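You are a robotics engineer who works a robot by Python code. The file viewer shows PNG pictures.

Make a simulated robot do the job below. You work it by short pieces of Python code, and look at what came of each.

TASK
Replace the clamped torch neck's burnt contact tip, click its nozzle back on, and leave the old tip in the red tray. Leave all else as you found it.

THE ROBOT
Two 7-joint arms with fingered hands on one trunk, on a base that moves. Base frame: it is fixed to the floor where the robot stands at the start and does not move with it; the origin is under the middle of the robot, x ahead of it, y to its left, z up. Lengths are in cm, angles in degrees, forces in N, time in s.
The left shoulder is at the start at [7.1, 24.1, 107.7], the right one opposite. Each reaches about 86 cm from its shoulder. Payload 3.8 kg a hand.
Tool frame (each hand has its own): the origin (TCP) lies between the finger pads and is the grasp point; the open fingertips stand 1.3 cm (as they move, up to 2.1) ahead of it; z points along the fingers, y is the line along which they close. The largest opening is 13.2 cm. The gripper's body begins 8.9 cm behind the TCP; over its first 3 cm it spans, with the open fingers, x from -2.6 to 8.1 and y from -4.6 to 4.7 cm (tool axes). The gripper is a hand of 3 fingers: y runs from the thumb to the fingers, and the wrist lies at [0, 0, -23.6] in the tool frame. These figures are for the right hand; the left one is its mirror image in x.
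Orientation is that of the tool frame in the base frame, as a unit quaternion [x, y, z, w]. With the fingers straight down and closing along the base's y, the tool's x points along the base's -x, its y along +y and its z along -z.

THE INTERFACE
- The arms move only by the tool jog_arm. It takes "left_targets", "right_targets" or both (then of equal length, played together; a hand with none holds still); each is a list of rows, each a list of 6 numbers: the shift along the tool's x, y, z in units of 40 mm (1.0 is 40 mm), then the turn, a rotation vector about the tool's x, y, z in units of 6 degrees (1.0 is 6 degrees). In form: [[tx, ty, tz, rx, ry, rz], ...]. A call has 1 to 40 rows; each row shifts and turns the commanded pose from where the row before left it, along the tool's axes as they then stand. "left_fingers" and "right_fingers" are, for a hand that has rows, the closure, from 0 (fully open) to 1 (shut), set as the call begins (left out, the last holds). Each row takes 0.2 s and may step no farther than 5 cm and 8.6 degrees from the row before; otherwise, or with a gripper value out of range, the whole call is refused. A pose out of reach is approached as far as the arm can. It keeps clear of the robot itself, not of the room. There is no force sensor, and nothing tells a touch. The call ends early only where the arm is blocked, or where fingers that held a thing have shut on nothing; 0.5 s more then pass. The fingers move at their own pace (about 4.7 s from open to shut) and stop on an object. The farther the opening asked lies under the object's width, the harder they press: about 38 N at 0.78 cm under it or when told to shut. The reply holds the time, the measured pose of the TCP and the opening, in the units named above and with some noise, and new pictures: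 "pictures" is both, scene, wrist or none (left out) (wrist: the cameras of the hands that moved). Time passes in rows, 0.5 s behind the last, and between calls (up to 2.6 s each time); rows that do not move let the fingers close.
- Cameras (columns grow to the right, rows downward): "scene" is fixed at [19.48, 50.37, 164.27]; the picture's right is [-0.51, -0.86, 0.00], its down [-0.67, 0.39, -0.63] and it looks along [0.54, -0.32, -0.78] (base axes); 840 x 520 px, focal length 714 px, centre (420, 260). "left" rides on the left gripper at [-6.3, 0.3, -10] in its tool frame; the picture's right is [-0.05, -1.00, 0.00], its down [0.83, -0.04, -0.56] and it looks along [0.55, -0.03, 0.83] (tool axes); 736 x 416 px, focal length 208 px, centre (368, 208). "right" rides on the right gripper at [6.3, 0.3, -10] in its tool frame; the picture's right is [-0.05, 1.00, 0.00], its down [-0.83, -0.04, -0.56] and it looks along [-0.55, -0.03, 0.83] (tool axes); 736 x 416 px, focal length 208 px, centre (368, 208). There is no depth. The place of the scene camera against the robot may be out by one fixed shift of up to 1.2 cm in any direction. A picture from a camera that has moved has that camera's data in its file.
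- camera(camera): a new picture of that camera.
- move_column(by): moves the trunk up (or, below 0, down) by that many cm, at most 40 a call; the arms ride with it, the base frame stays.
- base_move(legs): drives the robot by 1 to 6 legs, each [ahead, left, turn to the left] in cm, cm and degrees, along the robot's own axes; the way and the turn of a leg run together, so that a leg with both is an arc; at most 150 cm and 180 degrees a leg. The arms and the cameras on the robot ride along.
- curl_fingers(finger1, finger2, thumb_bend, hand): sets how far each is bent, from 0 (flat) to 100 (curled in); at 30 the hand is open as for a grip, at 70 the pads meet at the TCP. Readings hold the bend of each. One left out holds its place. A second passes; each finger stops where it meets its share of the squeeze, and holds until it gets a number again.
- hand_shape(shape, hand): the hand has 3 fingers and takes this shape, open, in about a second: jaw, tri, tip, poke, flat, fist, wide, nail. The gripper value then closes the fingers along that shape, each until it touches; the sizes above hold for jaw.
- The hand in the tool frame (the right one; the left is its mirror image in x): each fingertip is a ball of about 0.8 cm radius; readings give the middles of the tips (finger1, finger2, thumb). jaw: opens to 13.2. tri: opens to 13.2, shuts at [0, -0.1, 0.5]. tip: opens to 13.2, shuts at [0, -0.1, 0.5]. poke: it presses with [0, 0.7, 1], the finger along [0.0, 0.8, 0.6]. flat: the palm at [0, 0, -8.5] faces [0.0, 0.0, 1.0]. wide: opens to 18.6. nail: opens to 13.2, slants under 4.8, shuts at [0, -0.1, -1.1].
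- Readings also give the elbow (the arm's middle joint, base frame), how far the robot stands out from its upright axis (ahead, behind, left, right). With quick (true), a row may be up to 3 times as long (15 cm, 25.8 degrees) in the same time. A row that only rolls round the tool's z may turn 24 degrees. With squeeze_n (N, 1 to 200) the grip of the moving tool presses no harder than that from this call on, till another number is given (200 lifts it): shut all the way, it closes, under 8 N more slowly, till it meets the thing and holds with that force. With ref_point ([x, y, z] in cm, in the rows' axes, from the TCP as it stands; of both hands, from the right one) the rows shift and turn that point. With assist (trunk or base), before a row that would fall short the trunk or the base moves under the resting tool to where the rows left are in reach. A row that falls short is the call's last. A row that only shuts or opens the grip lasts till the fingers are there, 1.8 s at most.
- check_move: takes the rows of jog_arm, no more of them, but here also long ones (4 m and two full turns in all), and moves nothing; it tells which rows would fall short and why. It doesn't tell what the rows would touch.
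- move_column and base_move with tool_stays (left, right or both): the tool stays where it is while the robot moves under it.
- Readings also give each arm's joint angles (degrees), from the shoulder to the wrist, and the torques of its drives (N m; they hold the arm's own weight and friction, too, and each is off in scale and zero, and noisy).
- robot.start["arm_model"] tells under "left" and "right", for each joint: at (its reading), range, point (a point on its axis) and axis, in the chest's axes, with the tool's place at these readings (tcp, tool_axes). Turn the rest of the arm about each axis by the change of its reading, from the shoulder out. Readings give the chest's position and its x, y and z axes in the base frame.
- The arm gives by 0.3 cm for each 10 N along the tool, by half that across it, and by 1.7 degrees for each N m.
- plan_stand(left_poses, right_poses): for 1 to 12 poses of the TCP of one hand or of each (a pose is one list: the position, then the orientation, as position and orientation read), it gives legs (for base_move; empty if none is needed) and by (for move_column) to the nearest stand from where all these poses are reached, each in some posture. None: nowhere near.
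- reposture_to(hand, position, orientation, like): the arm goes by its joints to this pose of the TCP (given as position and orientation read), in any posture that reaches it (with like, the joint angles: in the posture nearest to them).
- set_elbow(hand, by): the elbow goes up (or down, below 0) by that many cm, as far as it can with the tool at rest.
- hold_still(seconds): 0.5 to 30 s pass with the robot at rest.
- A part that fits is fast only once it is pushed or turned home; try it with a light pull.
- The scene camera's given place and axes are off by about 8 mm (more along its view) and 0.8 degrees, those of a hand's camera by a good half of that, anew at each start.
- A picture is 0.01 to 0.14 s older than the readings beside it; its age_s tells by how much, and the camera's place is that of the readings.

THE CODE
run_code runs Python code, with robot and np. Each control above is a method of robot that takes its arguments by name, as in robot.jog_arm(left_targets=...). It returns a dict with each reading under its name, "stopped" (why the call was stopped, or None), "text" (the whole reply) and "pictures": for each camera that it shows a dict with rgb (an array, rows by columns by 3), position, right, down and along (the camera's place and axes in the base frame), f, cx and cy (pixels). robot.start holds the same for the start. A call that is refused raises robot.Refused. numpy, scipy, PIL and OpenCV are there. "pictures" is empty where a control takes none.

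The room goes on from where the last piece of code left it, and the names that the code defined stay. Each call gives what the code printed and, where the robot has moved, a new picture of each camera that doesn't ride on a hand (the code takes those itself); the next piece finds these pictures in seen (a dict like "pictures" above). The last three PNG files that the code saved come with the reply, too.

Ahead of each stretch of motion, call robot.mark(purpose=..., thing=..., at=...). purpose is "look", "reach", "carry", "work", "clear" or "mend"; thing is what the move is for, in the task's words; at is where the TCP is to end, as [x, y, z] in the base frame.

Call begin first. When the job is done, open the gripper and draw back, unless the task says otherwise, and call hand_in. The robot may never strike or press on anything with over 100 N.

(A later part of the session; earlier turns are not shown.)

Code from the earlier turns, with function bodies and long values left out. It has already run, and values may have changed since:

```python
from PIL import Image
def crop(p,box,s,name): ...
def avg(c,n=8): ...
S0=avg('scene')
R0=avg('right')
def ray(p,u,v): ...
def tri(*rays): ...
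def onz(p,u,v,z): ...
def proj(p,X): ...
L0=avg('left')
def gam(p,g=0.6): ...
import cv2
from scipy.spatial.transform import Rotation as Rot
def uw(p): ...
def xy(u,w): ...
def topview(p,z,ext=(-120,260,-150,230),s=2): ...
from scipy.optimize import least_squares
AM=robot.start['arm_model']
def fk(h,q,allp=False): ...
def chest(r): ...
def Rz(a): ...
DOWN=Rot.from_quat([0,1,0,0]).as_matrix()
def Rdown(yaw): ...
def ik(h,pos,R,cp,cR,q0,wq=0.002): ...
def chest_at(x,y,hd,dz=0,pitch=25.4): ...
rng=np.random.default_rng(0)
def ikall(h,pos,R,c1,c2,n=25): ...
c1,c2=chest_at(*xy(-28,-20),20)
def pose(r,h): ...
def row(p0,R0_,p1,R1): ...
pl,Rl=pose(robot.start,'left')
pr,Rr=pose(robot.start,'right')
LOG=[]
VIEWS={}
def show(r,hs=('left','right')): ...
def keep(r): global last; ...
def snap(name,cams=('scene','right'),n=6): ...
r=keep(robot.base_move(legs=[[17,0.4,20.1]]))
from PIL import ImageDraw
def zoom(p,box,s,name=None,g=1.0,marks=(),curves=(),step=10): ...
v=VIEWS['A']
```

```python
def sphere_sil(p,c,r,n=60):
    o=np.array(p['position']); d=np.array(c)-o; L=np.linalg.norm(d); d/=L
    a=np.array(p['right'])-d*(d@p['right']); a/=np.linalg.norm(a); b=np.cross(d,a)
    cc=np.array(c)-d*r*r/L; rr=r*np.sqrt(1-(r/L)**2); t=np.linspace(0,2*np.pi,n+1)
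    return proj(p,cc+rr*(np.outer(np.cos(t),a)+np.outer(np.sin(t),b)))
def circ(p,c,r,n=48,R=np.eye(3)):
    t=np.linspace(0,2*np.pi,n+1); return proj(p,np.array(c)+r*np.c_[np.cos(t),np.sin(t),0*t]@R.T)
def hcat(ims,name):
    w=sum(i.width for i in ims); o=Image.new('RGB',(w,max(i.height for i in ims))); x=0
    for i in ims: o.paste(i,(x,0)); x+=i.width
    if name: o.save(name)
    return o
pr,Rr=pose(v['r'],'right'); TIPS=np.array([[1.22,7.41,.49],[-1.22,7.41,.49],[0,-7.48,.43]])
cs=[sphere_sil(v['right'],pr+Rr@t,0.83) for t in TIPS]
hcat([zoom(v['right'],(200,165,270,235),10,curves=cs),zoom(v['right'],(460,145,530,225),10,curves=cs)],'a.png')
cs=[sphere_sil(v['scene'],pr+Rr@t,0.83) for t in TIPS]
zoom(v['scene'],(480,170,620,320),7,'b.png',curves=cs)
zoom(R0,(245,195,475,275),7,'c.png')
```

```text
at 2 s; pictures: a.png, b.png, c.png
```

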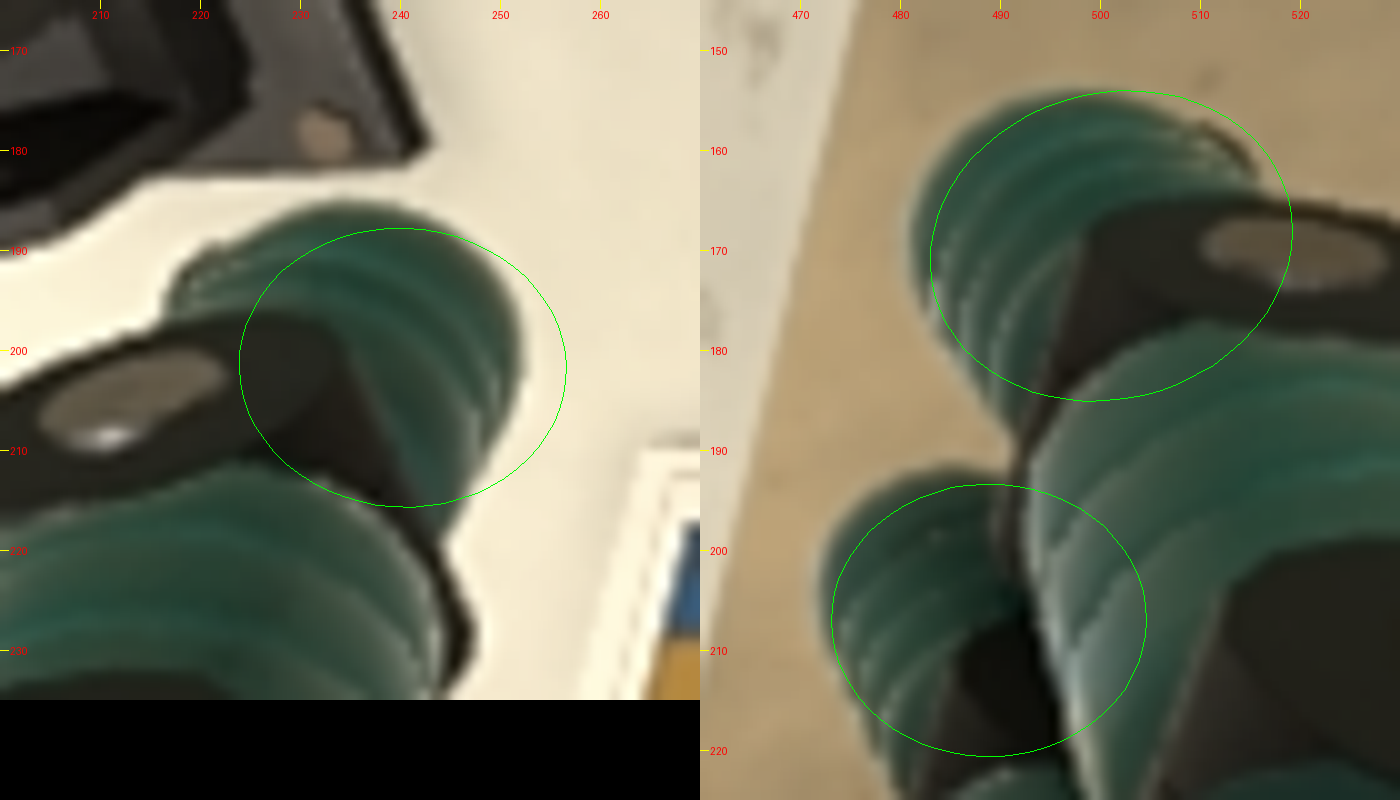

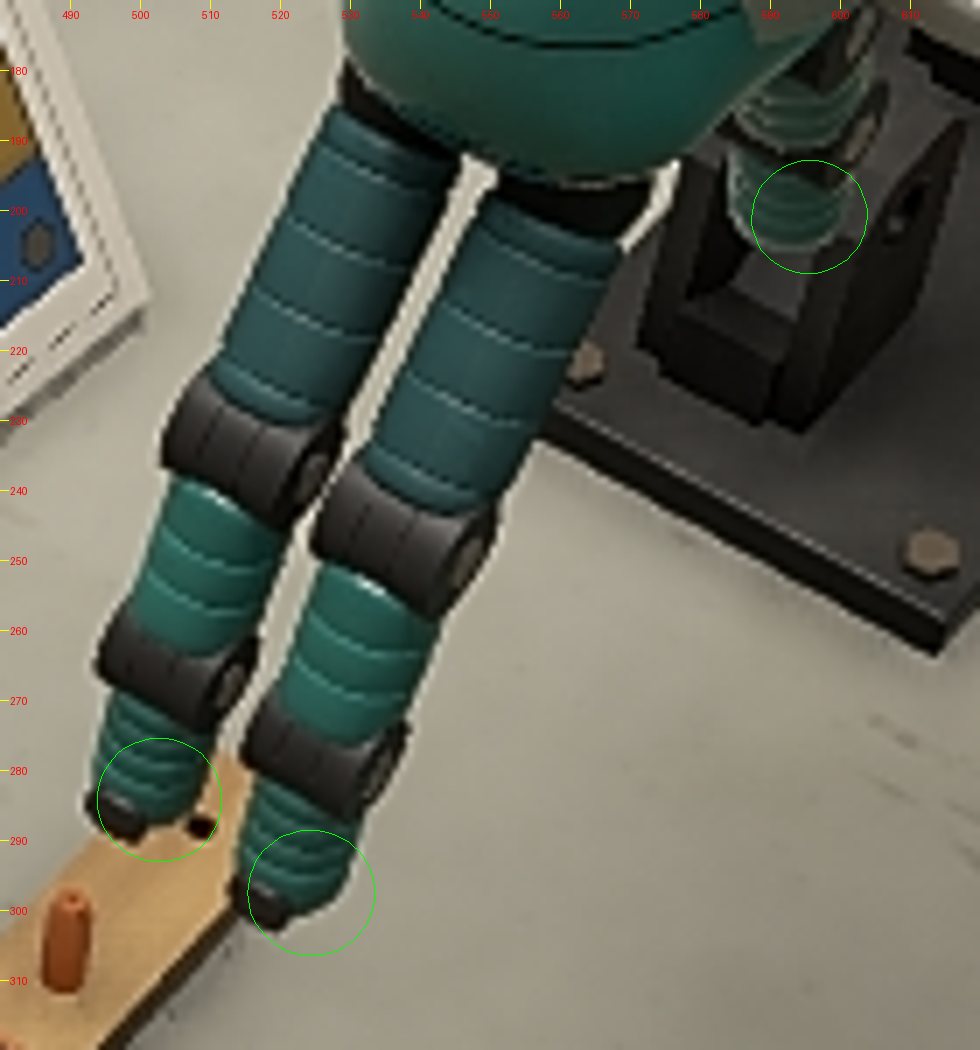

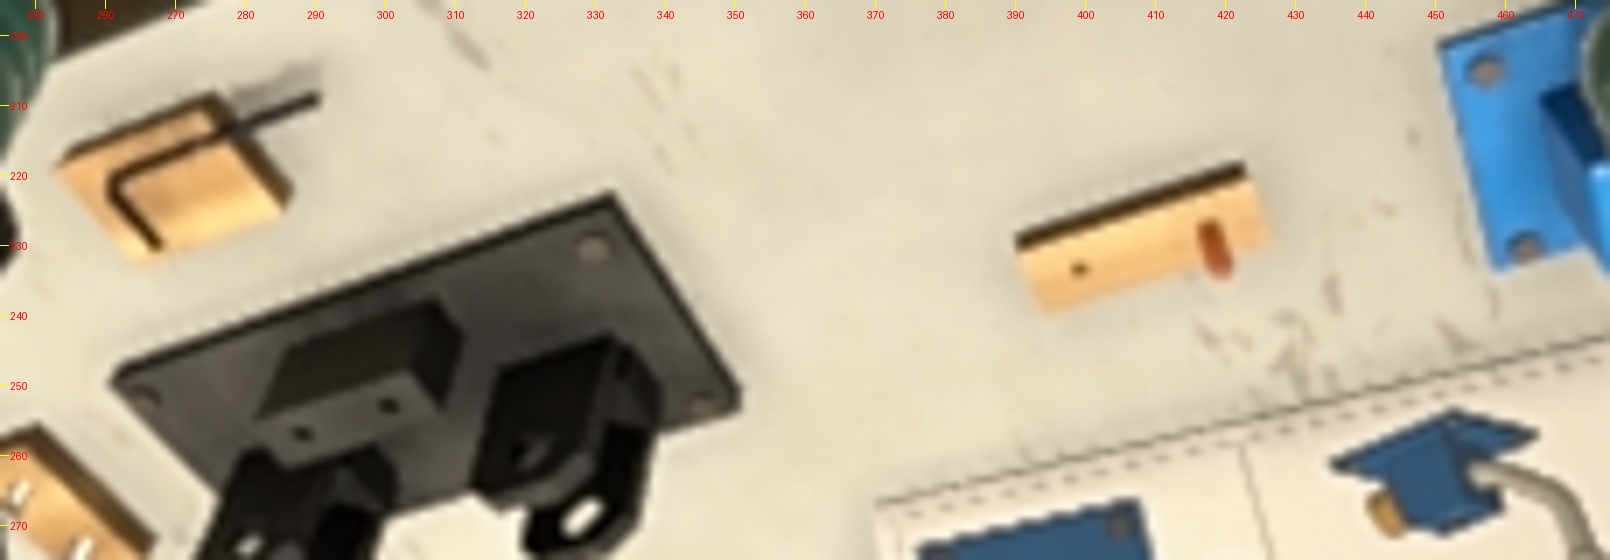

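```python
def camR(p): 
    M=np.c_[p['right'],p['down'],p['along']]; u,s,vt=np.linalg.svd(M); return u@vt
def mount(rs,h):
    ts=[];Rs=[]
    for rr,pp in rs:
        p,R=pose(rr,h); ts.append(R.T@(pp['position']-p)); Rs.append(R.T@camR(pp))
    return np.mean(ts,0),Rot.from_matrix(Rs).mean().as_matrix()
VIEWS['0']={'r':robot.start,'scene':S0,'right':R0,'left':L0}
M0={h:mount([(VIEWS[k]['r'],VIEWS[k][h]) for k in '0A'],h) for h in ['left','right']}
def mk(pos,R,c):
    f,cx,cy=(714.3,420,260) if c=='scene' else (207.9,368,208)
    return dict(position=pos,right=R[:,0],down=R[:,1],along=R[:,2],f=f,cx=cx,cy=cy)
def rv(x): return Rot.from_rotvec(np.radians(x)).as_matrix()
CAL={'scene':np.zeros(6),'left':np.zeros(6),'right':np.zeros(6)}; DP={}
def toolcam(h,cal=None):
    cal=cal or CAL; return mk(M0[h][0]+cal[h][:3],M0[h][1]@rv(cal[h][3:]),h)
def tpose(view,h,dp=None):
    dp=DP if dp is None else dp
    p,R=pose(VIEWS[view]['r'],h); d=dp.get((view,h),np.zeros(6)); return p+d[:3],rv(d[3:])@R
def cam(view,c,cal=None,dp=None):
    cal=cal or CAL
    if c=='scene': o=mk(S0['position']+cal[c][:3],camR(S0)@rv(cal[c][3:]),c)
    else:
        p,R=tpose(view,c,dp); o=mk(p+R@(M0[c][0]+cal[c][:3]),R@M0[c][1]@rv(cal[c][3:]),c)
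    o['rgb']=VIEWS[view][c]['rgb'] if c in VIEWS[view] else None
    return o
OBS={('0','scene'):dict(bNR=(459.5,370.1),bNL=(424.5,408.8),bFL=(375.5,372.8),bT=(417.3,352.0),noz=(476.3,324.2),hole=(508.6,287.9),kNL=(613,248.8),kFL=(562.8,221.8),kNR=(673.6,177.2),tip=(490.3,298.2),wFL=(675,231),wNR=(722,222.5),wFR=(694,208),wNL=(703.6,245.8),cTL=(196.3,185),cTR=(436.7,37.3)),
('A','right'):dict(bNR=(376.9,154.6),bFR=(377.9,190.7),bFL=(410.8,189.1),bT=(397.2,182.8),noz=(413.3,172.8),hole=(305.1,170.9),tip=(325.9,174.6),kNL=(213.4,136.3),kFL=(232.5,178.5),kNR=(112.7,141.6),wFL=(147.8,106.3),wNR=(93.3,77),wFR=(114.2,108.8),wNL=(129.6,75),cTL=(452,358.5)),
('0','right'):dict(bNR=(457.4,205.2),bFR=(463.1,230.6),hole=(399.2,233.5),tip=(419.6,234.2),kNL=(329.6,230.5),kFL=(345.1,253),kNR=(264.8,252),wFL=(285.2,225.2),wNR=(252.7,218.9),wFR=(265,233.3),wNL=(273.6,210.6))}
SIL=[('right',TIPS[2],[(228,186.6),(235,185.1),(243,187.3),(249,192.3),(252.1,200),(251,207)]),
('right',TIPS[0],[(504,155.2),(497,153.9),(490,156),(484,161.3),(481,169),(482.5,176.5)]),
('right',TIPS[1],[(489,192),(484.5,191.6),(478,193.8),(473.5,198),(471.6,204.5),(472.8,210)])]
TOBS=[('A','scene','right',TIPS[0],(521.5,292.7),1),('A','scene','right',TIPS[1],(501.3,280),1),('A','scene','right',TIPS[2],(592.4,197.5),1)]
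PTS={}
def ba(verbose=True):
    global CAL,DP,PTS,RF
    names=sorted({n for o in OBS.values() for n in o if sum(n in o2 for o2 in OBS.values())>1})
    vk=sorted({k for k in OBS if k[1]!='scene'}|{(t[0],t[2]) for t in TOBS})
    X0=[tri(*[ray(cam(*k),*o[n][:2]) for k,o in OBS.items() if n in o])[0] for n in names]
    def un(x):
        cal={c:x[6*i:6*i+6] for i,c in enumerate(['scene','left','right'])}
        dp={k:x[19+6*i:25+6*i] for i,k in enumerate(vk)}
        return cal,x[18],dp,dict(zip(names,x[19+6*len(vk):].reshape(-1,3)))
    def f(x,lab=None):
        cal,rf,dp,pts=un(x); res=[cal['scene']/[.7,.7,.7,.6,.6,.6],cal['left']/[.3,.3,.3,.35,.35,.35],cal['right']/[.3,.3,.3,.35,.35,.35],[(rf-.82)/.02]]
        for k in vk: res.append(dp[k]/[.035,.035,.035,.07,.07,.07])
        for k,o in OBS.items():
            c=cam(*k,cal,dp)
            for n,uv in o.items():
                if n in pts:
                    e=proj(c,pts[n])-uv[:2]; res.append(e/(uv[2] if len(uv)>2 else 0.6 if n[0] in 'wc' else 0.3))
                    if lab is not None and np.abs(e).max()>0.6: lab.append((k,n,e))
        for h,t,uvs in SIL:
            c=toolcam(h,cal)
            for uv in uvs:
                o,d=ray(c,*uv); res.append([(np.linalg.norm(np.cross(t-o,d))-rf)/0.05])
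        for vw,c,h,t,uv,sg in TOBS:
            p,R=tpose(vw,h,dp); e=proj(cam(vw,c,cal,dp),p+R@t)-uv; res.append(e/sg)
            if lab is not None and np.abs(e).max()>0.8: lab.append((vw,c,t,e))
        return np.concatenate(res)
    x0=np.r_[CAL['scene'],CAL['left'],CAL['right'],.82,np.zeros(6*len(vk)),np.ravel(X0)]
    s=least_squares(f,x0,loss='soft_l1',f_scale=2); CAL,RF,DP,PTS=un(s.x)
    sd=un(np.sqrt(np.diag(np.linalg.inv(s.jac.T@s.jac)))); lab=[]; f(s.x,lab)
    if verbose:
        print('cost',s.cost,len(s.fun)-len(x0),'rf',RF)
        for c in CAL: print(c,CAL[c],'+-',sd[0][c])
        for n in names:
            if n[0] not in 'wk': print(n,PTS[n],'+-',sd[3][n],uw(PTS[n]))
        for l in lab: print(l)
ba()
```

```text
cost 12.492186319902974 59 rf 0.8179832561726337
scene [-0.74  0.2   0.02  0.13 -0.03 -0.13] +- [0.32 0.27 0.33 0.23 0.19 0.14]
left [ 0.  0. -0.  0. -0.  0.] +- [0.3  0.3  0.3  0.35 0.35 0.35]
right [-0.24  0.14 -0.02  0.38  0.08 -0.2 ] +- [0.05 0.06 0.06 0.2  0.22 0.12]
bFL [64.86 30.42 78.89] +- [0.21 0.14 0.27] [ 27.68 -12.99]
bFR [67.36 23.23 79.15] +- [0.28 0.16 0.38] [ 27.56 -20.59]
bNR [59.37 20.31 78.99] +- [0.17 0.12 0.23] [ 19.06 -20.59]
bT [62.18 25.35 83.81] +- [0.17 0.12 0.22] [ 23.43 -16.83]
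cTL [ 84.41  42.69 104.33] +- [0.29 0.19 0.2 ] [50.26 -8.18]
hole [67.45  6.49 79.19] +- [0.2  0.15 0.22] [ 21.89 -36.34]
noz [54.18 22.4  98.28] +- [0.09 0.07 0.12] [ 14.9  -16.85]
tip [65.72 11.18 81.81] +- [0.18 0.13 0.21] [ 21.88 -31.35]
(('0', 'scene'), 'wFR', array([-0.63,  0.  ]))
('A', 'scene', array([-1.22,  7.41,  0.49]), array([-0.85, -0.17]))
at 2 s; pictures: none, as the robot has not moved
```

```python
ZT=78.0
c1,c2=chest(last); q0=np.array(last['left_joint angles'])
for yaw in [20,65,110]:
    LW=np.r_[xy(17,6),99]
    q1,e=ik('left',LW,Rdown(yaw),c1,c2,[134,70,-86,107,-68,84,0]); print(yaw,q1.round(),e)
    for s in np.linspace(0,1,6):
        p,R,pts=fk('left',q0+s*(q1-q0),True); p=c1+c2@p; el=c1+c2@pts[3]; print('  ',uw(p),p[2].round(1),(c2@R)[:,2],'elbow',uw(el),el[2].round())
```

```text
20 [128.  91. -86. 117. -69.  92. -37.] 0.0007913271916897182
   [3.81 9.89] 118.0 [ 0. -0. -1.] elbow [-17.71  26.49] 129.0
   [ 6.42 13.54] 114.3 [ 0.07 -0.09 -0.99] elbow [-17.71  29.71] 125.0
   [ 9.53 14.21] 109.6 [ 0.09 -0.16 -0.98] elbow [-15.39  31.58] 121.0
   [12.67 12.17] 105.1 [ 0.07 -0.18 -0.98] elbow [-11.43  31.86] 119.0
   [15.21  8.79] 101.5 [ 0.03 -0.13 -0.99] elbow [-6.92 30.6 ] 119.0
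   [17.  6.] 99.0 [ 0.  0. -1.] elbow [-3.08 28.07] 121.0
65 [128.  91. -86. 117. -69.  92.   8.] 0.0007915605905386144
   [3.81 9.89] 118.0 [ 0. -0. -1.] elbow [-17.71  26.49] 129.0
   [ 6.42 13.54] 114.3 [ 0.07 -0.09 -0.99] elbow [-17.71  29.71] 125.0
   [ 9.52 14.21] 109.6 [ 0.09 -0.16 -0.98] elbow [-15.39  31.58] 121.0
   [12.67 12.17] 105.1 [ 0.07 -0.18 -0.98] elbow [-11.43  31.86] 119.0
   [15.21  8.79] 101.5 [ 0.03 -0.13 -0.99] elbow [-6.92 30.6 ] 119.0
   [17.  6.] 99.0 [-0. -0. -1.] elbow [-3.09 28.07] 121.0
110 [128.  91. -86. 117. -69.  92.  53.] 0.0007918698392639522
   [3.81 9.89] 118.0 [ 0. -0. -1.] elbow [-17.71  26.49] 129.0
   [ 6.42 13.54] 114.3 [ 0.07 -0.09 -0.99] elbow [-17.71  29.71] 125.0
   [ 9.52 14.2 ] 109.6 [ 0.09 -0.16 -0.98] elbow [-15.39  31.58] 121.0
   [12.67 12.16] 105.2 [ 0.07 -0.18 -0.98] elbow [-11.43  31.86] 119.0
   [15.21  8.79] 101.5 [ 0.03 -0.13 -0.99] elbow [-6.92 30.6 ] 119.0
   [17.  6.] 99.0 [-0. -0. -1.] elbow [-3.09 28.07] 121.0
at 2 s; pictures: none, as the robot has not moved
```

```python
from scipy.spatial.transform import Slerp
CMD={'right':(np.array([51.88,15.66,111.42]),Rdown(20.15))}
def path(h,wps,step=3.0,rstep=7.5,rnd=3.0,nmin=1):
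    """wps: list of (pos,R); corners rounded; eased"""
    ps=[CMD[h][0]]+[np.array(w[0],float) for w in wps]; Rs=[CMD[h][1]]
    for w in wps: Rs.append(Rs[-1] if w[1] is None else w[1])
    L=[max(np.linalg.norm(ps[i+1]-ps[i]),np.degrees(Rot.from_matrix(Rs[i].T@Rs[i+1]).magnitude())*step/rstep,1e-4) for i in range(len(wps))]
    S=np.r_[0,np.cumsum(L)]; sl=Slerp(S,Rot.from_matrix(Rs)); ps=np.array(ps)
    lin=lambda s: np.array([np.interp(s,S,ps[:,k]) for k in range(3)])
    def at(s):
        for i in range(1,len(S)-1):
            b=min(rnd,L[i-1]/2,L[i]/2)
            if abs(s-S[i])<b:
                t=(s-S[i]+b)/(2*b); return (1-t)**2*lin(S[i]-b)+2*t*(1-t)*ps[i]+t*t*lin(S[i]+b)
        return lin(s)
    n=max(nmin,1)
    while True:
        wv=np.minimum(1,np.minimum(np.arange(1,n+1),np.arange(n,0,-1))/2.0)
        if S[-1]*wv.max()/wv.sum()<=step: break
        n+=1
    ss=np.minimum(np.cumsum(wv)/wv.sum()*S[-1],S[-1])
    return [(at(s),sl(s).as_matrix()) for s in ss]
def torows(h,pp):
    out=[];c=CMD[h]
    for q in pp: out.append(row(*c,*q)); c=q
    return out
def run(h,pp,fingers=None,quiet=False,**kw):
    a={h+'_targets':torows(h,pp)}
    if fingers is not None: a[h+'_fingers']=float(fingers)
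    r=keep(robot.jog_arm(**a,**kw)); CMD[h]=pp[-1]
    if not quiet: show(r,[h]); print('   cmd',CMD[h][0],'err',pose(r,h)[0]-CMD[h][0])
    return r
def go(h,wps,fingers=None,step=3.0,hold=0,rstep=7.5,rnd=3.0,nmin=1,**kw):
    pp=path(h,wps,step,rstep,rnd,nmin) if wps else []
    pp=pp+[pp[-1] if pp else CMD[h]]*hold
    return run(h,pp,fingers,**kw)
def chk(h,wps):
    c=CMD[h];rows=[]
    for w in wps:
        q=(np.array(w[0],float),c[1] if w[1] is None else w[1]); rows.append(row(*c,*q)); c=q
    print(robot.check_move(**{h+'_targets':rows})['text'])
def quat(R): return [float(x) for x in Rot.from_matrix(R).as_quat()]
robot.mark(purpose='reach',thing='burnt contact tip',at=[54.2,22.4,97])
r=keep(robot.reposture_to(hand='left',position=[float(x) for x in LW],orientation=quat(Rdown(110)),like=[128,91,-86,117,-69,92,53])); CMD['left']=(LW.copy(),Rdown(110))
r=keep(robot.hand_shape(shape='tip',hand='left')); show(r); print(r['text'])
chk('right',[([54.2,22.4,102],Rdown(65)),([54.2,22.4,93.5],None)])
v=snap('B',('scene','left'))
zoom(v['left'],(0,0,736,416),2,'a.png',g=0.6,step=50)
```

```text
t 6.4 stopped None base [16.73, 3.36, 19.8] chest [20.53, 4.72, 108.76]
left [48.3  44.49 98.98] yaw,tilt y,x [109.7    0.04  -0.25] gap 13.17 tip [30.0, 30.0, 30.0] [[-1.22, 7.43, 0.52], [1.21, 7.4, 0.54], [-0.01, -7.5, 0.38]]
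   q [130.6, 91.2, -88.3, 116.3, -68.1, 90.9, 52.0] tau [9.4, 0.25, 5.72, -1.64, -0.03, 0.03, 0.06]
right [ 51.87  15.65 111.63] yaw,tilt y,x [20.15  0.11 -0.02] gap 13.2 jaw [30.0, 30.0, 30.0] [[1.27, 7.39, 0.44], [-1.23, 7.4, 0.46], [-0.04, -7.47, 0.47]]
   q [129.7, 39.9, -49.6, 99.9, 115.2, -115.2, 8.7] tau [13.03, 3.64, 4.41, -1.67, 0.13, 0.03, 0.07]
time: 6.4
left_position: [48.3, 44.49, 98.98]
left_orientation: [0.818, -0.576, 0.001, 0.002]
left_finger_gap: 13.17
left_shape: tip
left_bend: [30.0, 30.0, 30.0]
left_fingertips: [[-1.22, 7.43, 0.52], [1.21, 7.4, 0.54], [-0.01, -7.5, 0.38]]
left_joint angles: [130.6, 91.2, -88.3, 116.3, -68.1, 90.9, 52.0]
left_joint torques: [9.4, 0.25, 5.72, -1.64, -0.03, 0.03, 0.06]
left_elbow: [21.74, 58.03, 121.19]
right_position: [51.87, 15.65, 111.63]
right_orientation: [-0.175, 0.985, 0.0, -0.001]
right_finger_gap: 13.2
right_shape: jaw
right_bend: [30.0, 30.0, 30.0]
right_fingertips: [[1.27, 7.39, 0.44], [-1.23, 7.4, 0.46], [-0.04, -7.47, 0.47]]
right_joint angles: [129.7, 39.9, -49.6, 99.9, 115.2, -115.2, 8.7]
right_joint torques: [13.03, 3.64, 4.41, -1.67, 0.13, 0.03, 0.07]
right_elbow: [62.44, -8.85, 121.58]
trunk travel left (down, up): [-38.7, 9.4]
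robot x, y, heading: [16.73, 3.36, 19.8]
stands out: [52.2, 28.0, 57.3, 33.4]
chest position: [20.53, 4.72, 108.76]
chest axes: [[0.8483, 0.3101, -0.4292], [-0.3434, 0.9392, 0.0], [0.4031, 0.1474, 0.9032]]
every row is in reach
right fingertips at the last pose, as now bent (base frame): [[47.0, 24.5, 93.1], [48.0, 26.6, 93.1], [61.0, 19.2, 93.2]]
at 6 s; pictures: scene, a.png
```

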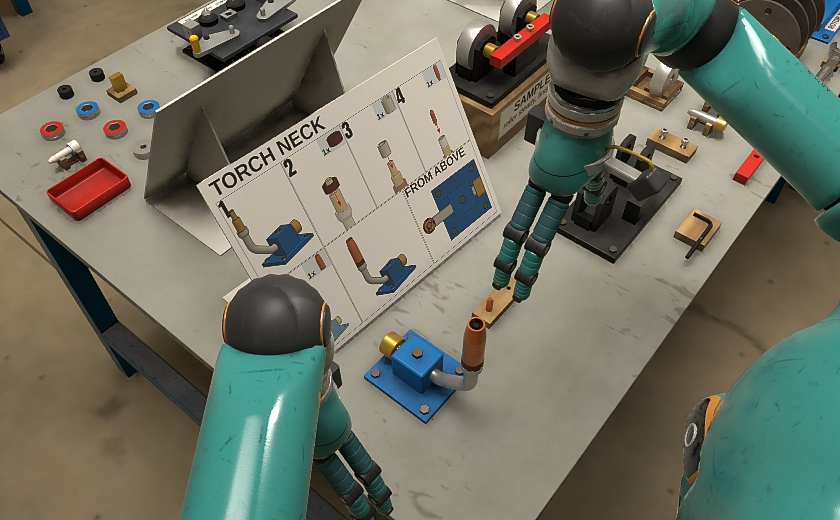

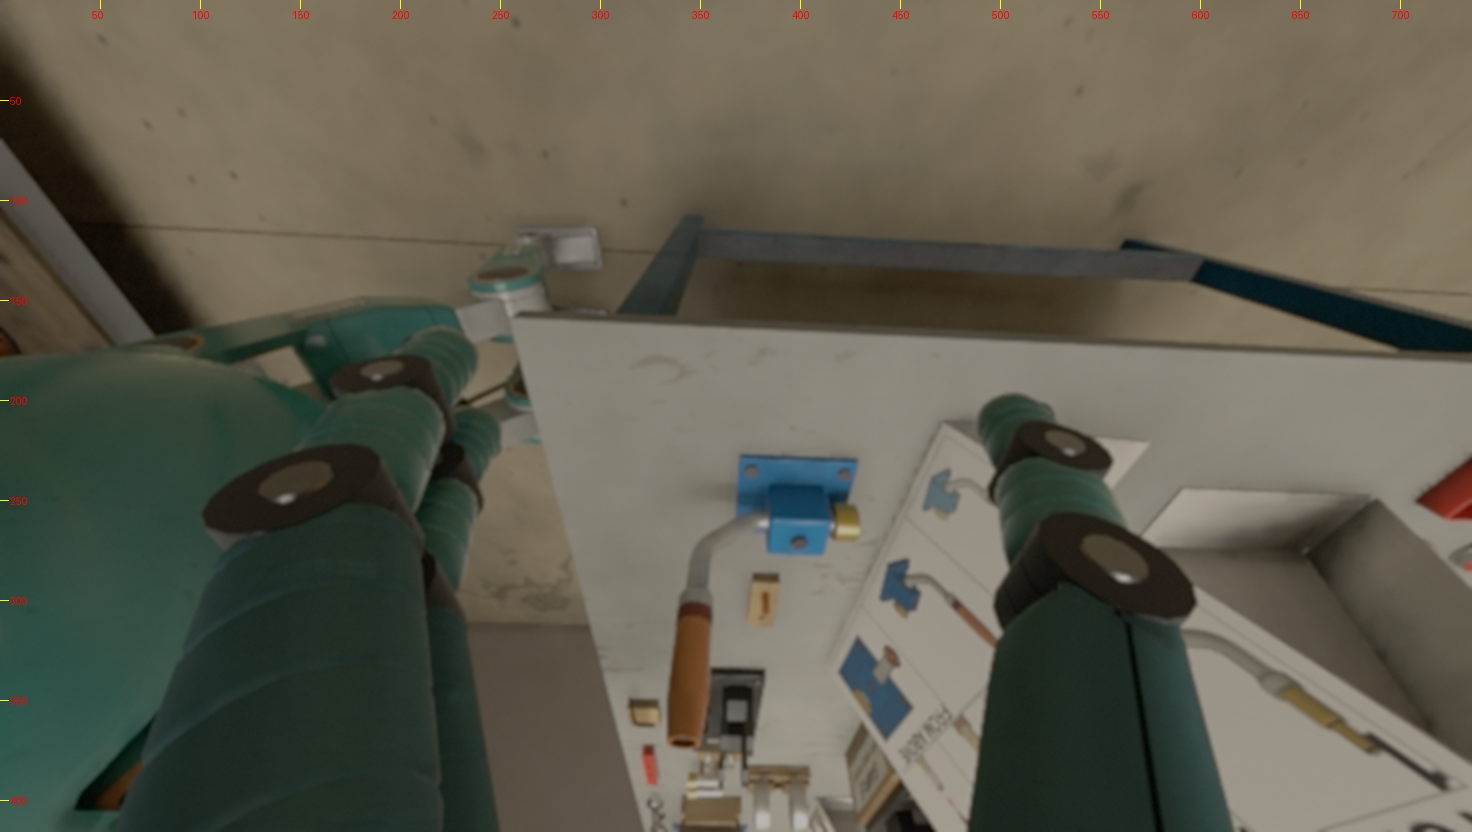

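```python
robot.mark(purpose='reach',thing='nozzle',at=[54.2,22.4,93.6])
r=go('right',[([54.2,22.4,101.5],Rdown(65))],fingers=0.5,step=2.0,rstep=6)
v=snap('C',('scene','right','left'))
zoom(v['right'],(0,0,736,416),2,'a.png',step=50)
def pts_on(view,c,names=None):
    cc=cam(view,c); return {n:proj(cc,p) for n,p in PTS.items() if names is None or n in names}
print(pts_on('C','right')); print(pts_on('B','left'))
zoom(VIEWS['B']['left'],(305,215,445,385),7,'b.png',g=0.6)
zoom(v['right'],(230,130,410,240),8,'c.png')
```

```text
t 8.7 stopped None base [16.73, 3.36, 19.8] chest [20.37, 4.57, 108.79]
right [ 54.3   22.53 101.61] yaw,tilt y,x [64.99 -0.12 -0.19] gap 6.64 jaw [50.0, 50.0, 50.0] [[1.23, 4.2, 0.51], [-1.21, 4.1, 0.49], [-0.05, -4.1, 0.41]]
   q [127.2, 34.3, -65.3, 95.0, 105.9, -101.2, -43.4] tau [13.98, 4.57, 5.17, -0.56, 0.08, 0.06, 0.14]
   cmd [ 54.2  22.4 101.5] err [0.1  0.13 0.11]
{'bFL': array([335.11, 190.82]), 'bFR': array([298.38, 163.73]), 'bNR': array([329.24, 122.87]), 'bT': array([327.08, 172.14]), 'cTL': array([232.9 , 420.43]), 'hole': array([213.9 ,  51.73]), 'kFL': array([ 40.14, -79.94]), 'kNL': array([  40.68, -217.55]), 'kNR': array([-569.12, -819.59]), 'noz': array([364.53, 171.41]), 'tip': array([241.66,  83.7 ]), 'wFL': array([-196.75, -617.  ]), 'wFR': array([-474.5 , -937.68]), 'wNL': array([-249.32, -878.16]), 'wNR': array([ -631.07, -1397.87])}
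{'bFL': array([419.82, 231.56]), 'bFR': array([412.79, 260.21]), 'bNR': array([372.14, 258.3 ]), 'bT': array([398.  , 264.91]), 'cTL': array([786.57, 407.82]), 'hole': array([379.91, 302.95]), 'kFL': array([378.71, 335.37]), 'kNL': array([347.48, 335.28]), 'kNR': array([348.71, 363.06]), 'noz': array([341.98, 356.56]), 'tip': array([382.09, 301.13]), 'wFL': array([329.98, 348.63]), 'wFR': array([331.17, 357.46]), 'wNL': array([314.51, 348.46]), 'wNR': array([316.23, 357.18])}
at 9 s; pictures: scene, a.png, b.png, c.png
```

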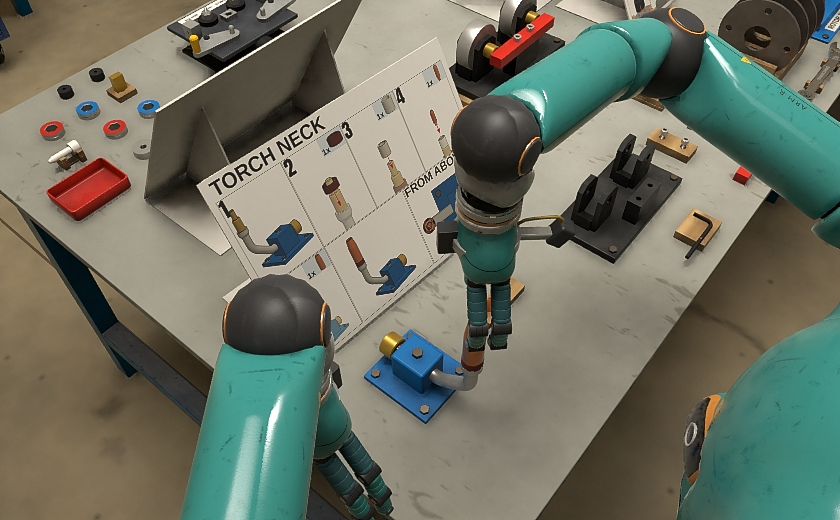

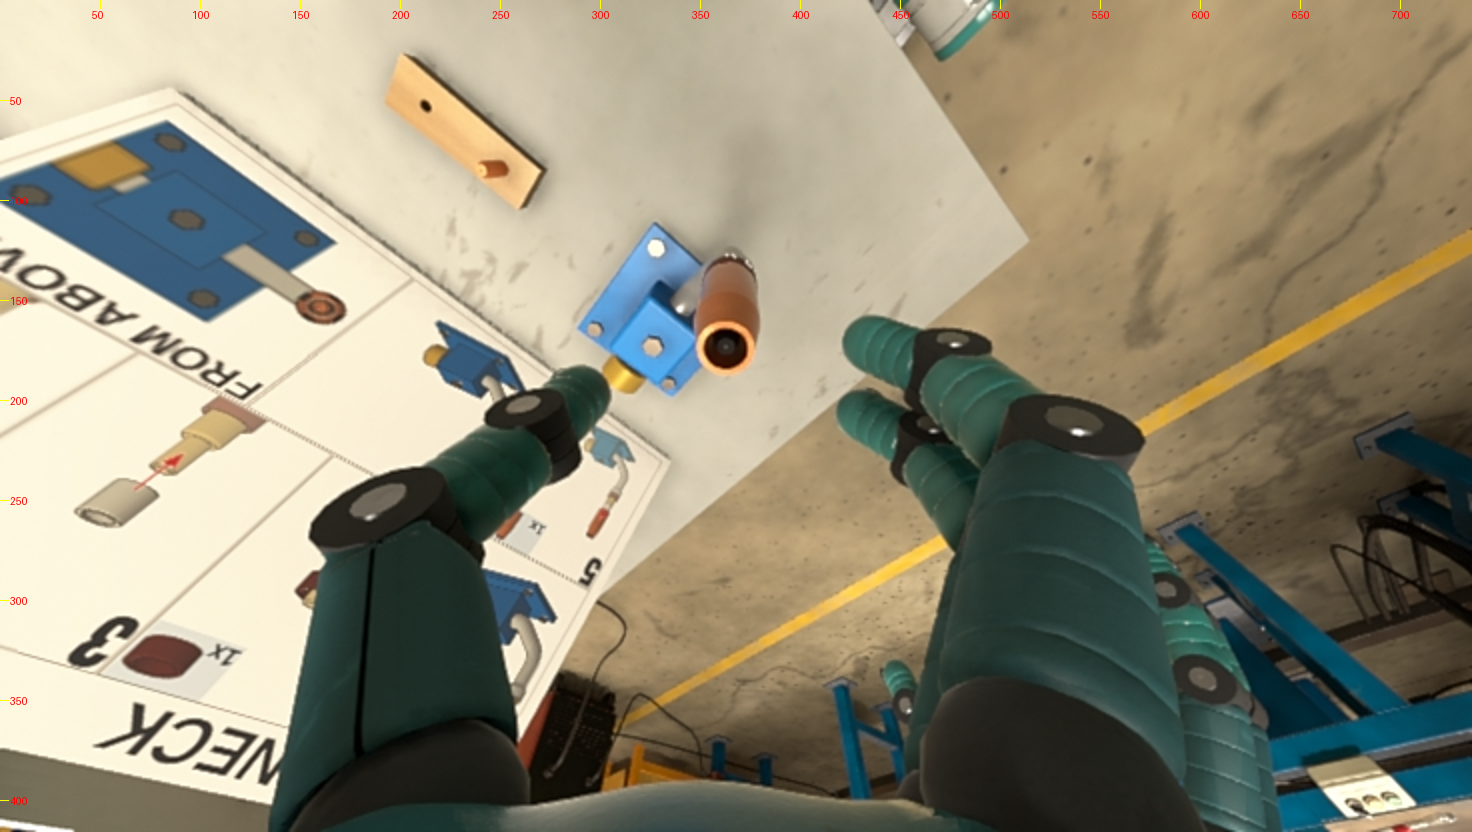

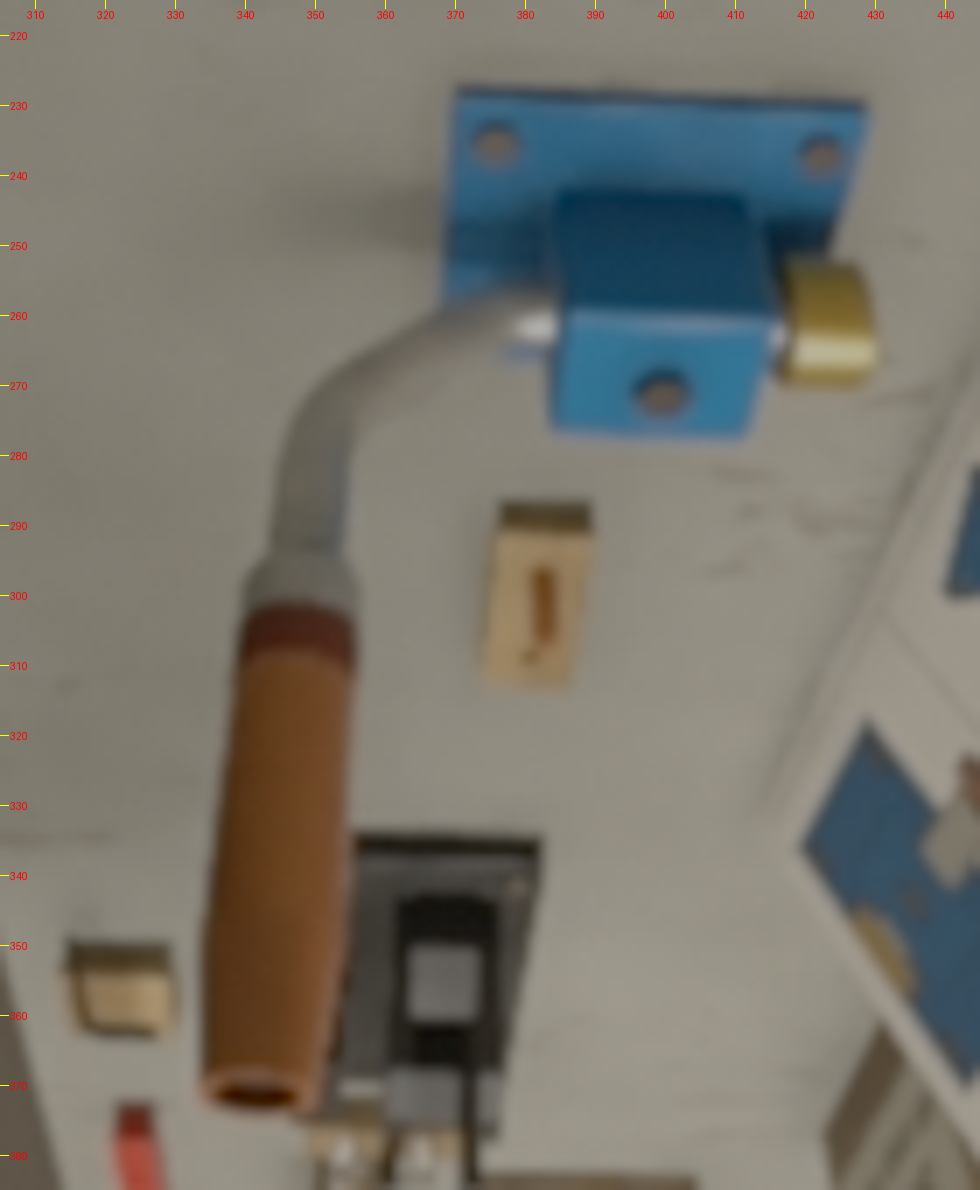

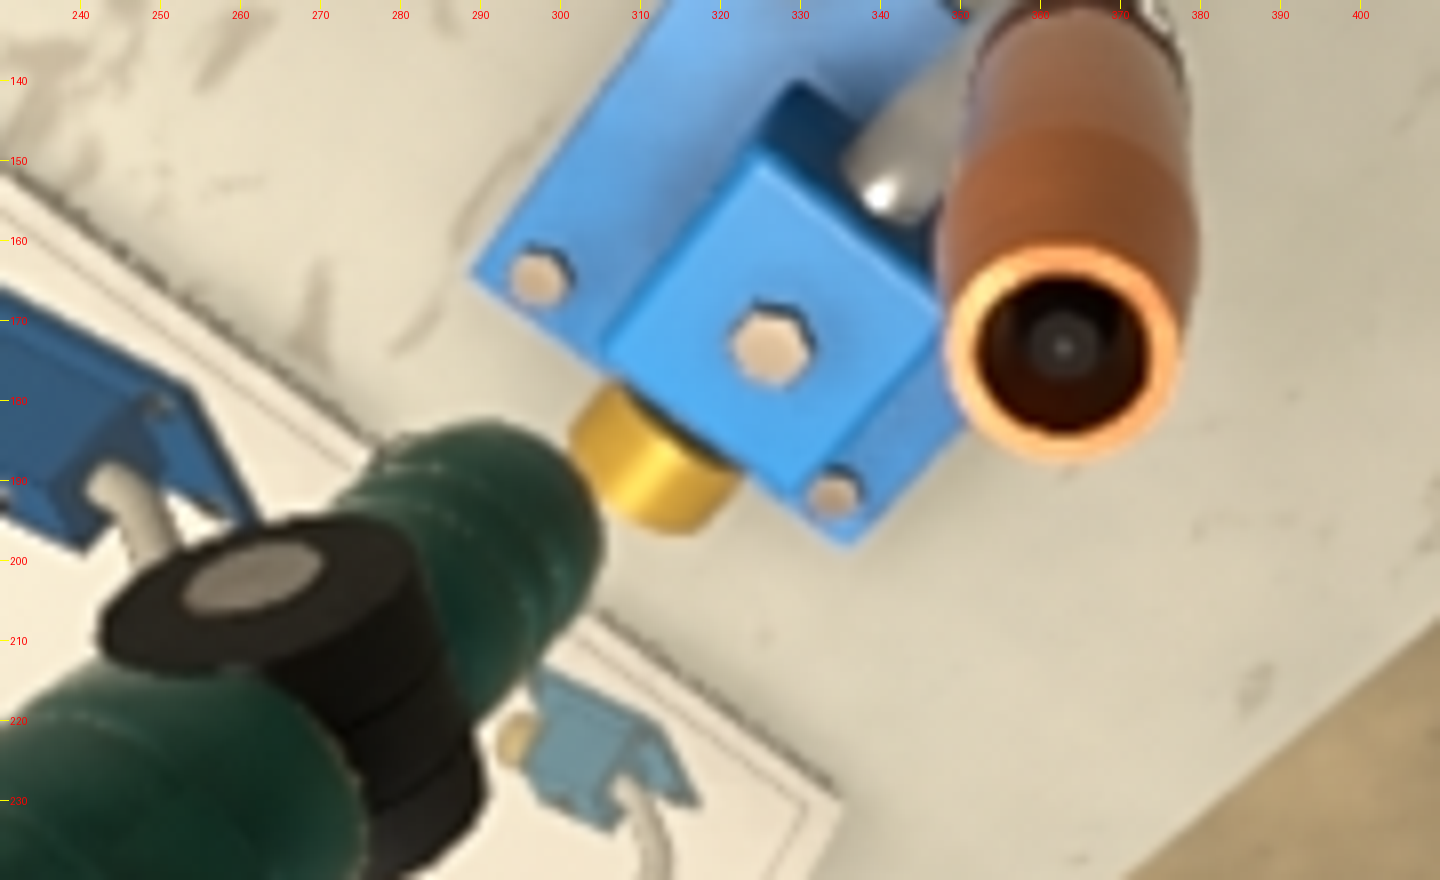

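```python
def shift(a,b,box):
    A=cv2.cvtColor(a['rgb'][box[1]:box[3],box[0]:box[2]].astype(np.float32),cv2.COLOR_RGB2GRAY); B=cv2.cvtColor(b['rgb'][box[1]:box[3],box[0]:box[2]].astype(np.float32),cv2.COLOR_RGB2GRAY)
    w=np.eye(2,3,dtype=np.float32); cc,w=cv2.findTransformECC(A,B,w,cv2.MOTION_TRANSLATION,(3,100,1e-6),None,1); return w[:,2],cc
print(shift(VIEWS['A']['scene'],VIEWS['B']['scene'],(505,185,560,270)))
print(shift(VIEWS['B']['left'],VIEWS['C']['left'],(320,220,440,330)))
for r_ in LOG: print(r_['left_position'],r_['right_position'],r_['chest position'])
hcat([zoom(VIEWS['B']['left'],(190,155,260,235),10,g=.6),zoom(VIEWS['B']['left'],(475,185,545,245),10,g=.6)],'a.png')
zoom(v['right'],(185,20,345,135),8,'b.png')
hcat([zoom(v['right'],(410,150,480,230),10),zoom(v['scene'],(450,300,520,380),10)],'c.png')
```

```text
(array([ 0.02, -0.35], dtype=float32), 0.985165694531013)
(array([-0.09,  0.01], dtype=float32), 0.9929611989343694)
[34.41, 43.72, 117.92] [51.88, 15.66, 111.37] [20.54, 4.73, 108.76]
[48.31, 44.48, 99.0] [51.85, 15.64, 111.66] [20.53, 4.71, 108.77]
[48.3, 44.49, 98.98] [51.87, 15.65, 111.63] [20.53, 4.72, 108.76]
[48.31, 44.49, 98.96] [54.3, 22.53, 101.61] [20.37, 4.57, 108.79]
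at 9 s; pictures: a.png, b.png, c.png
```

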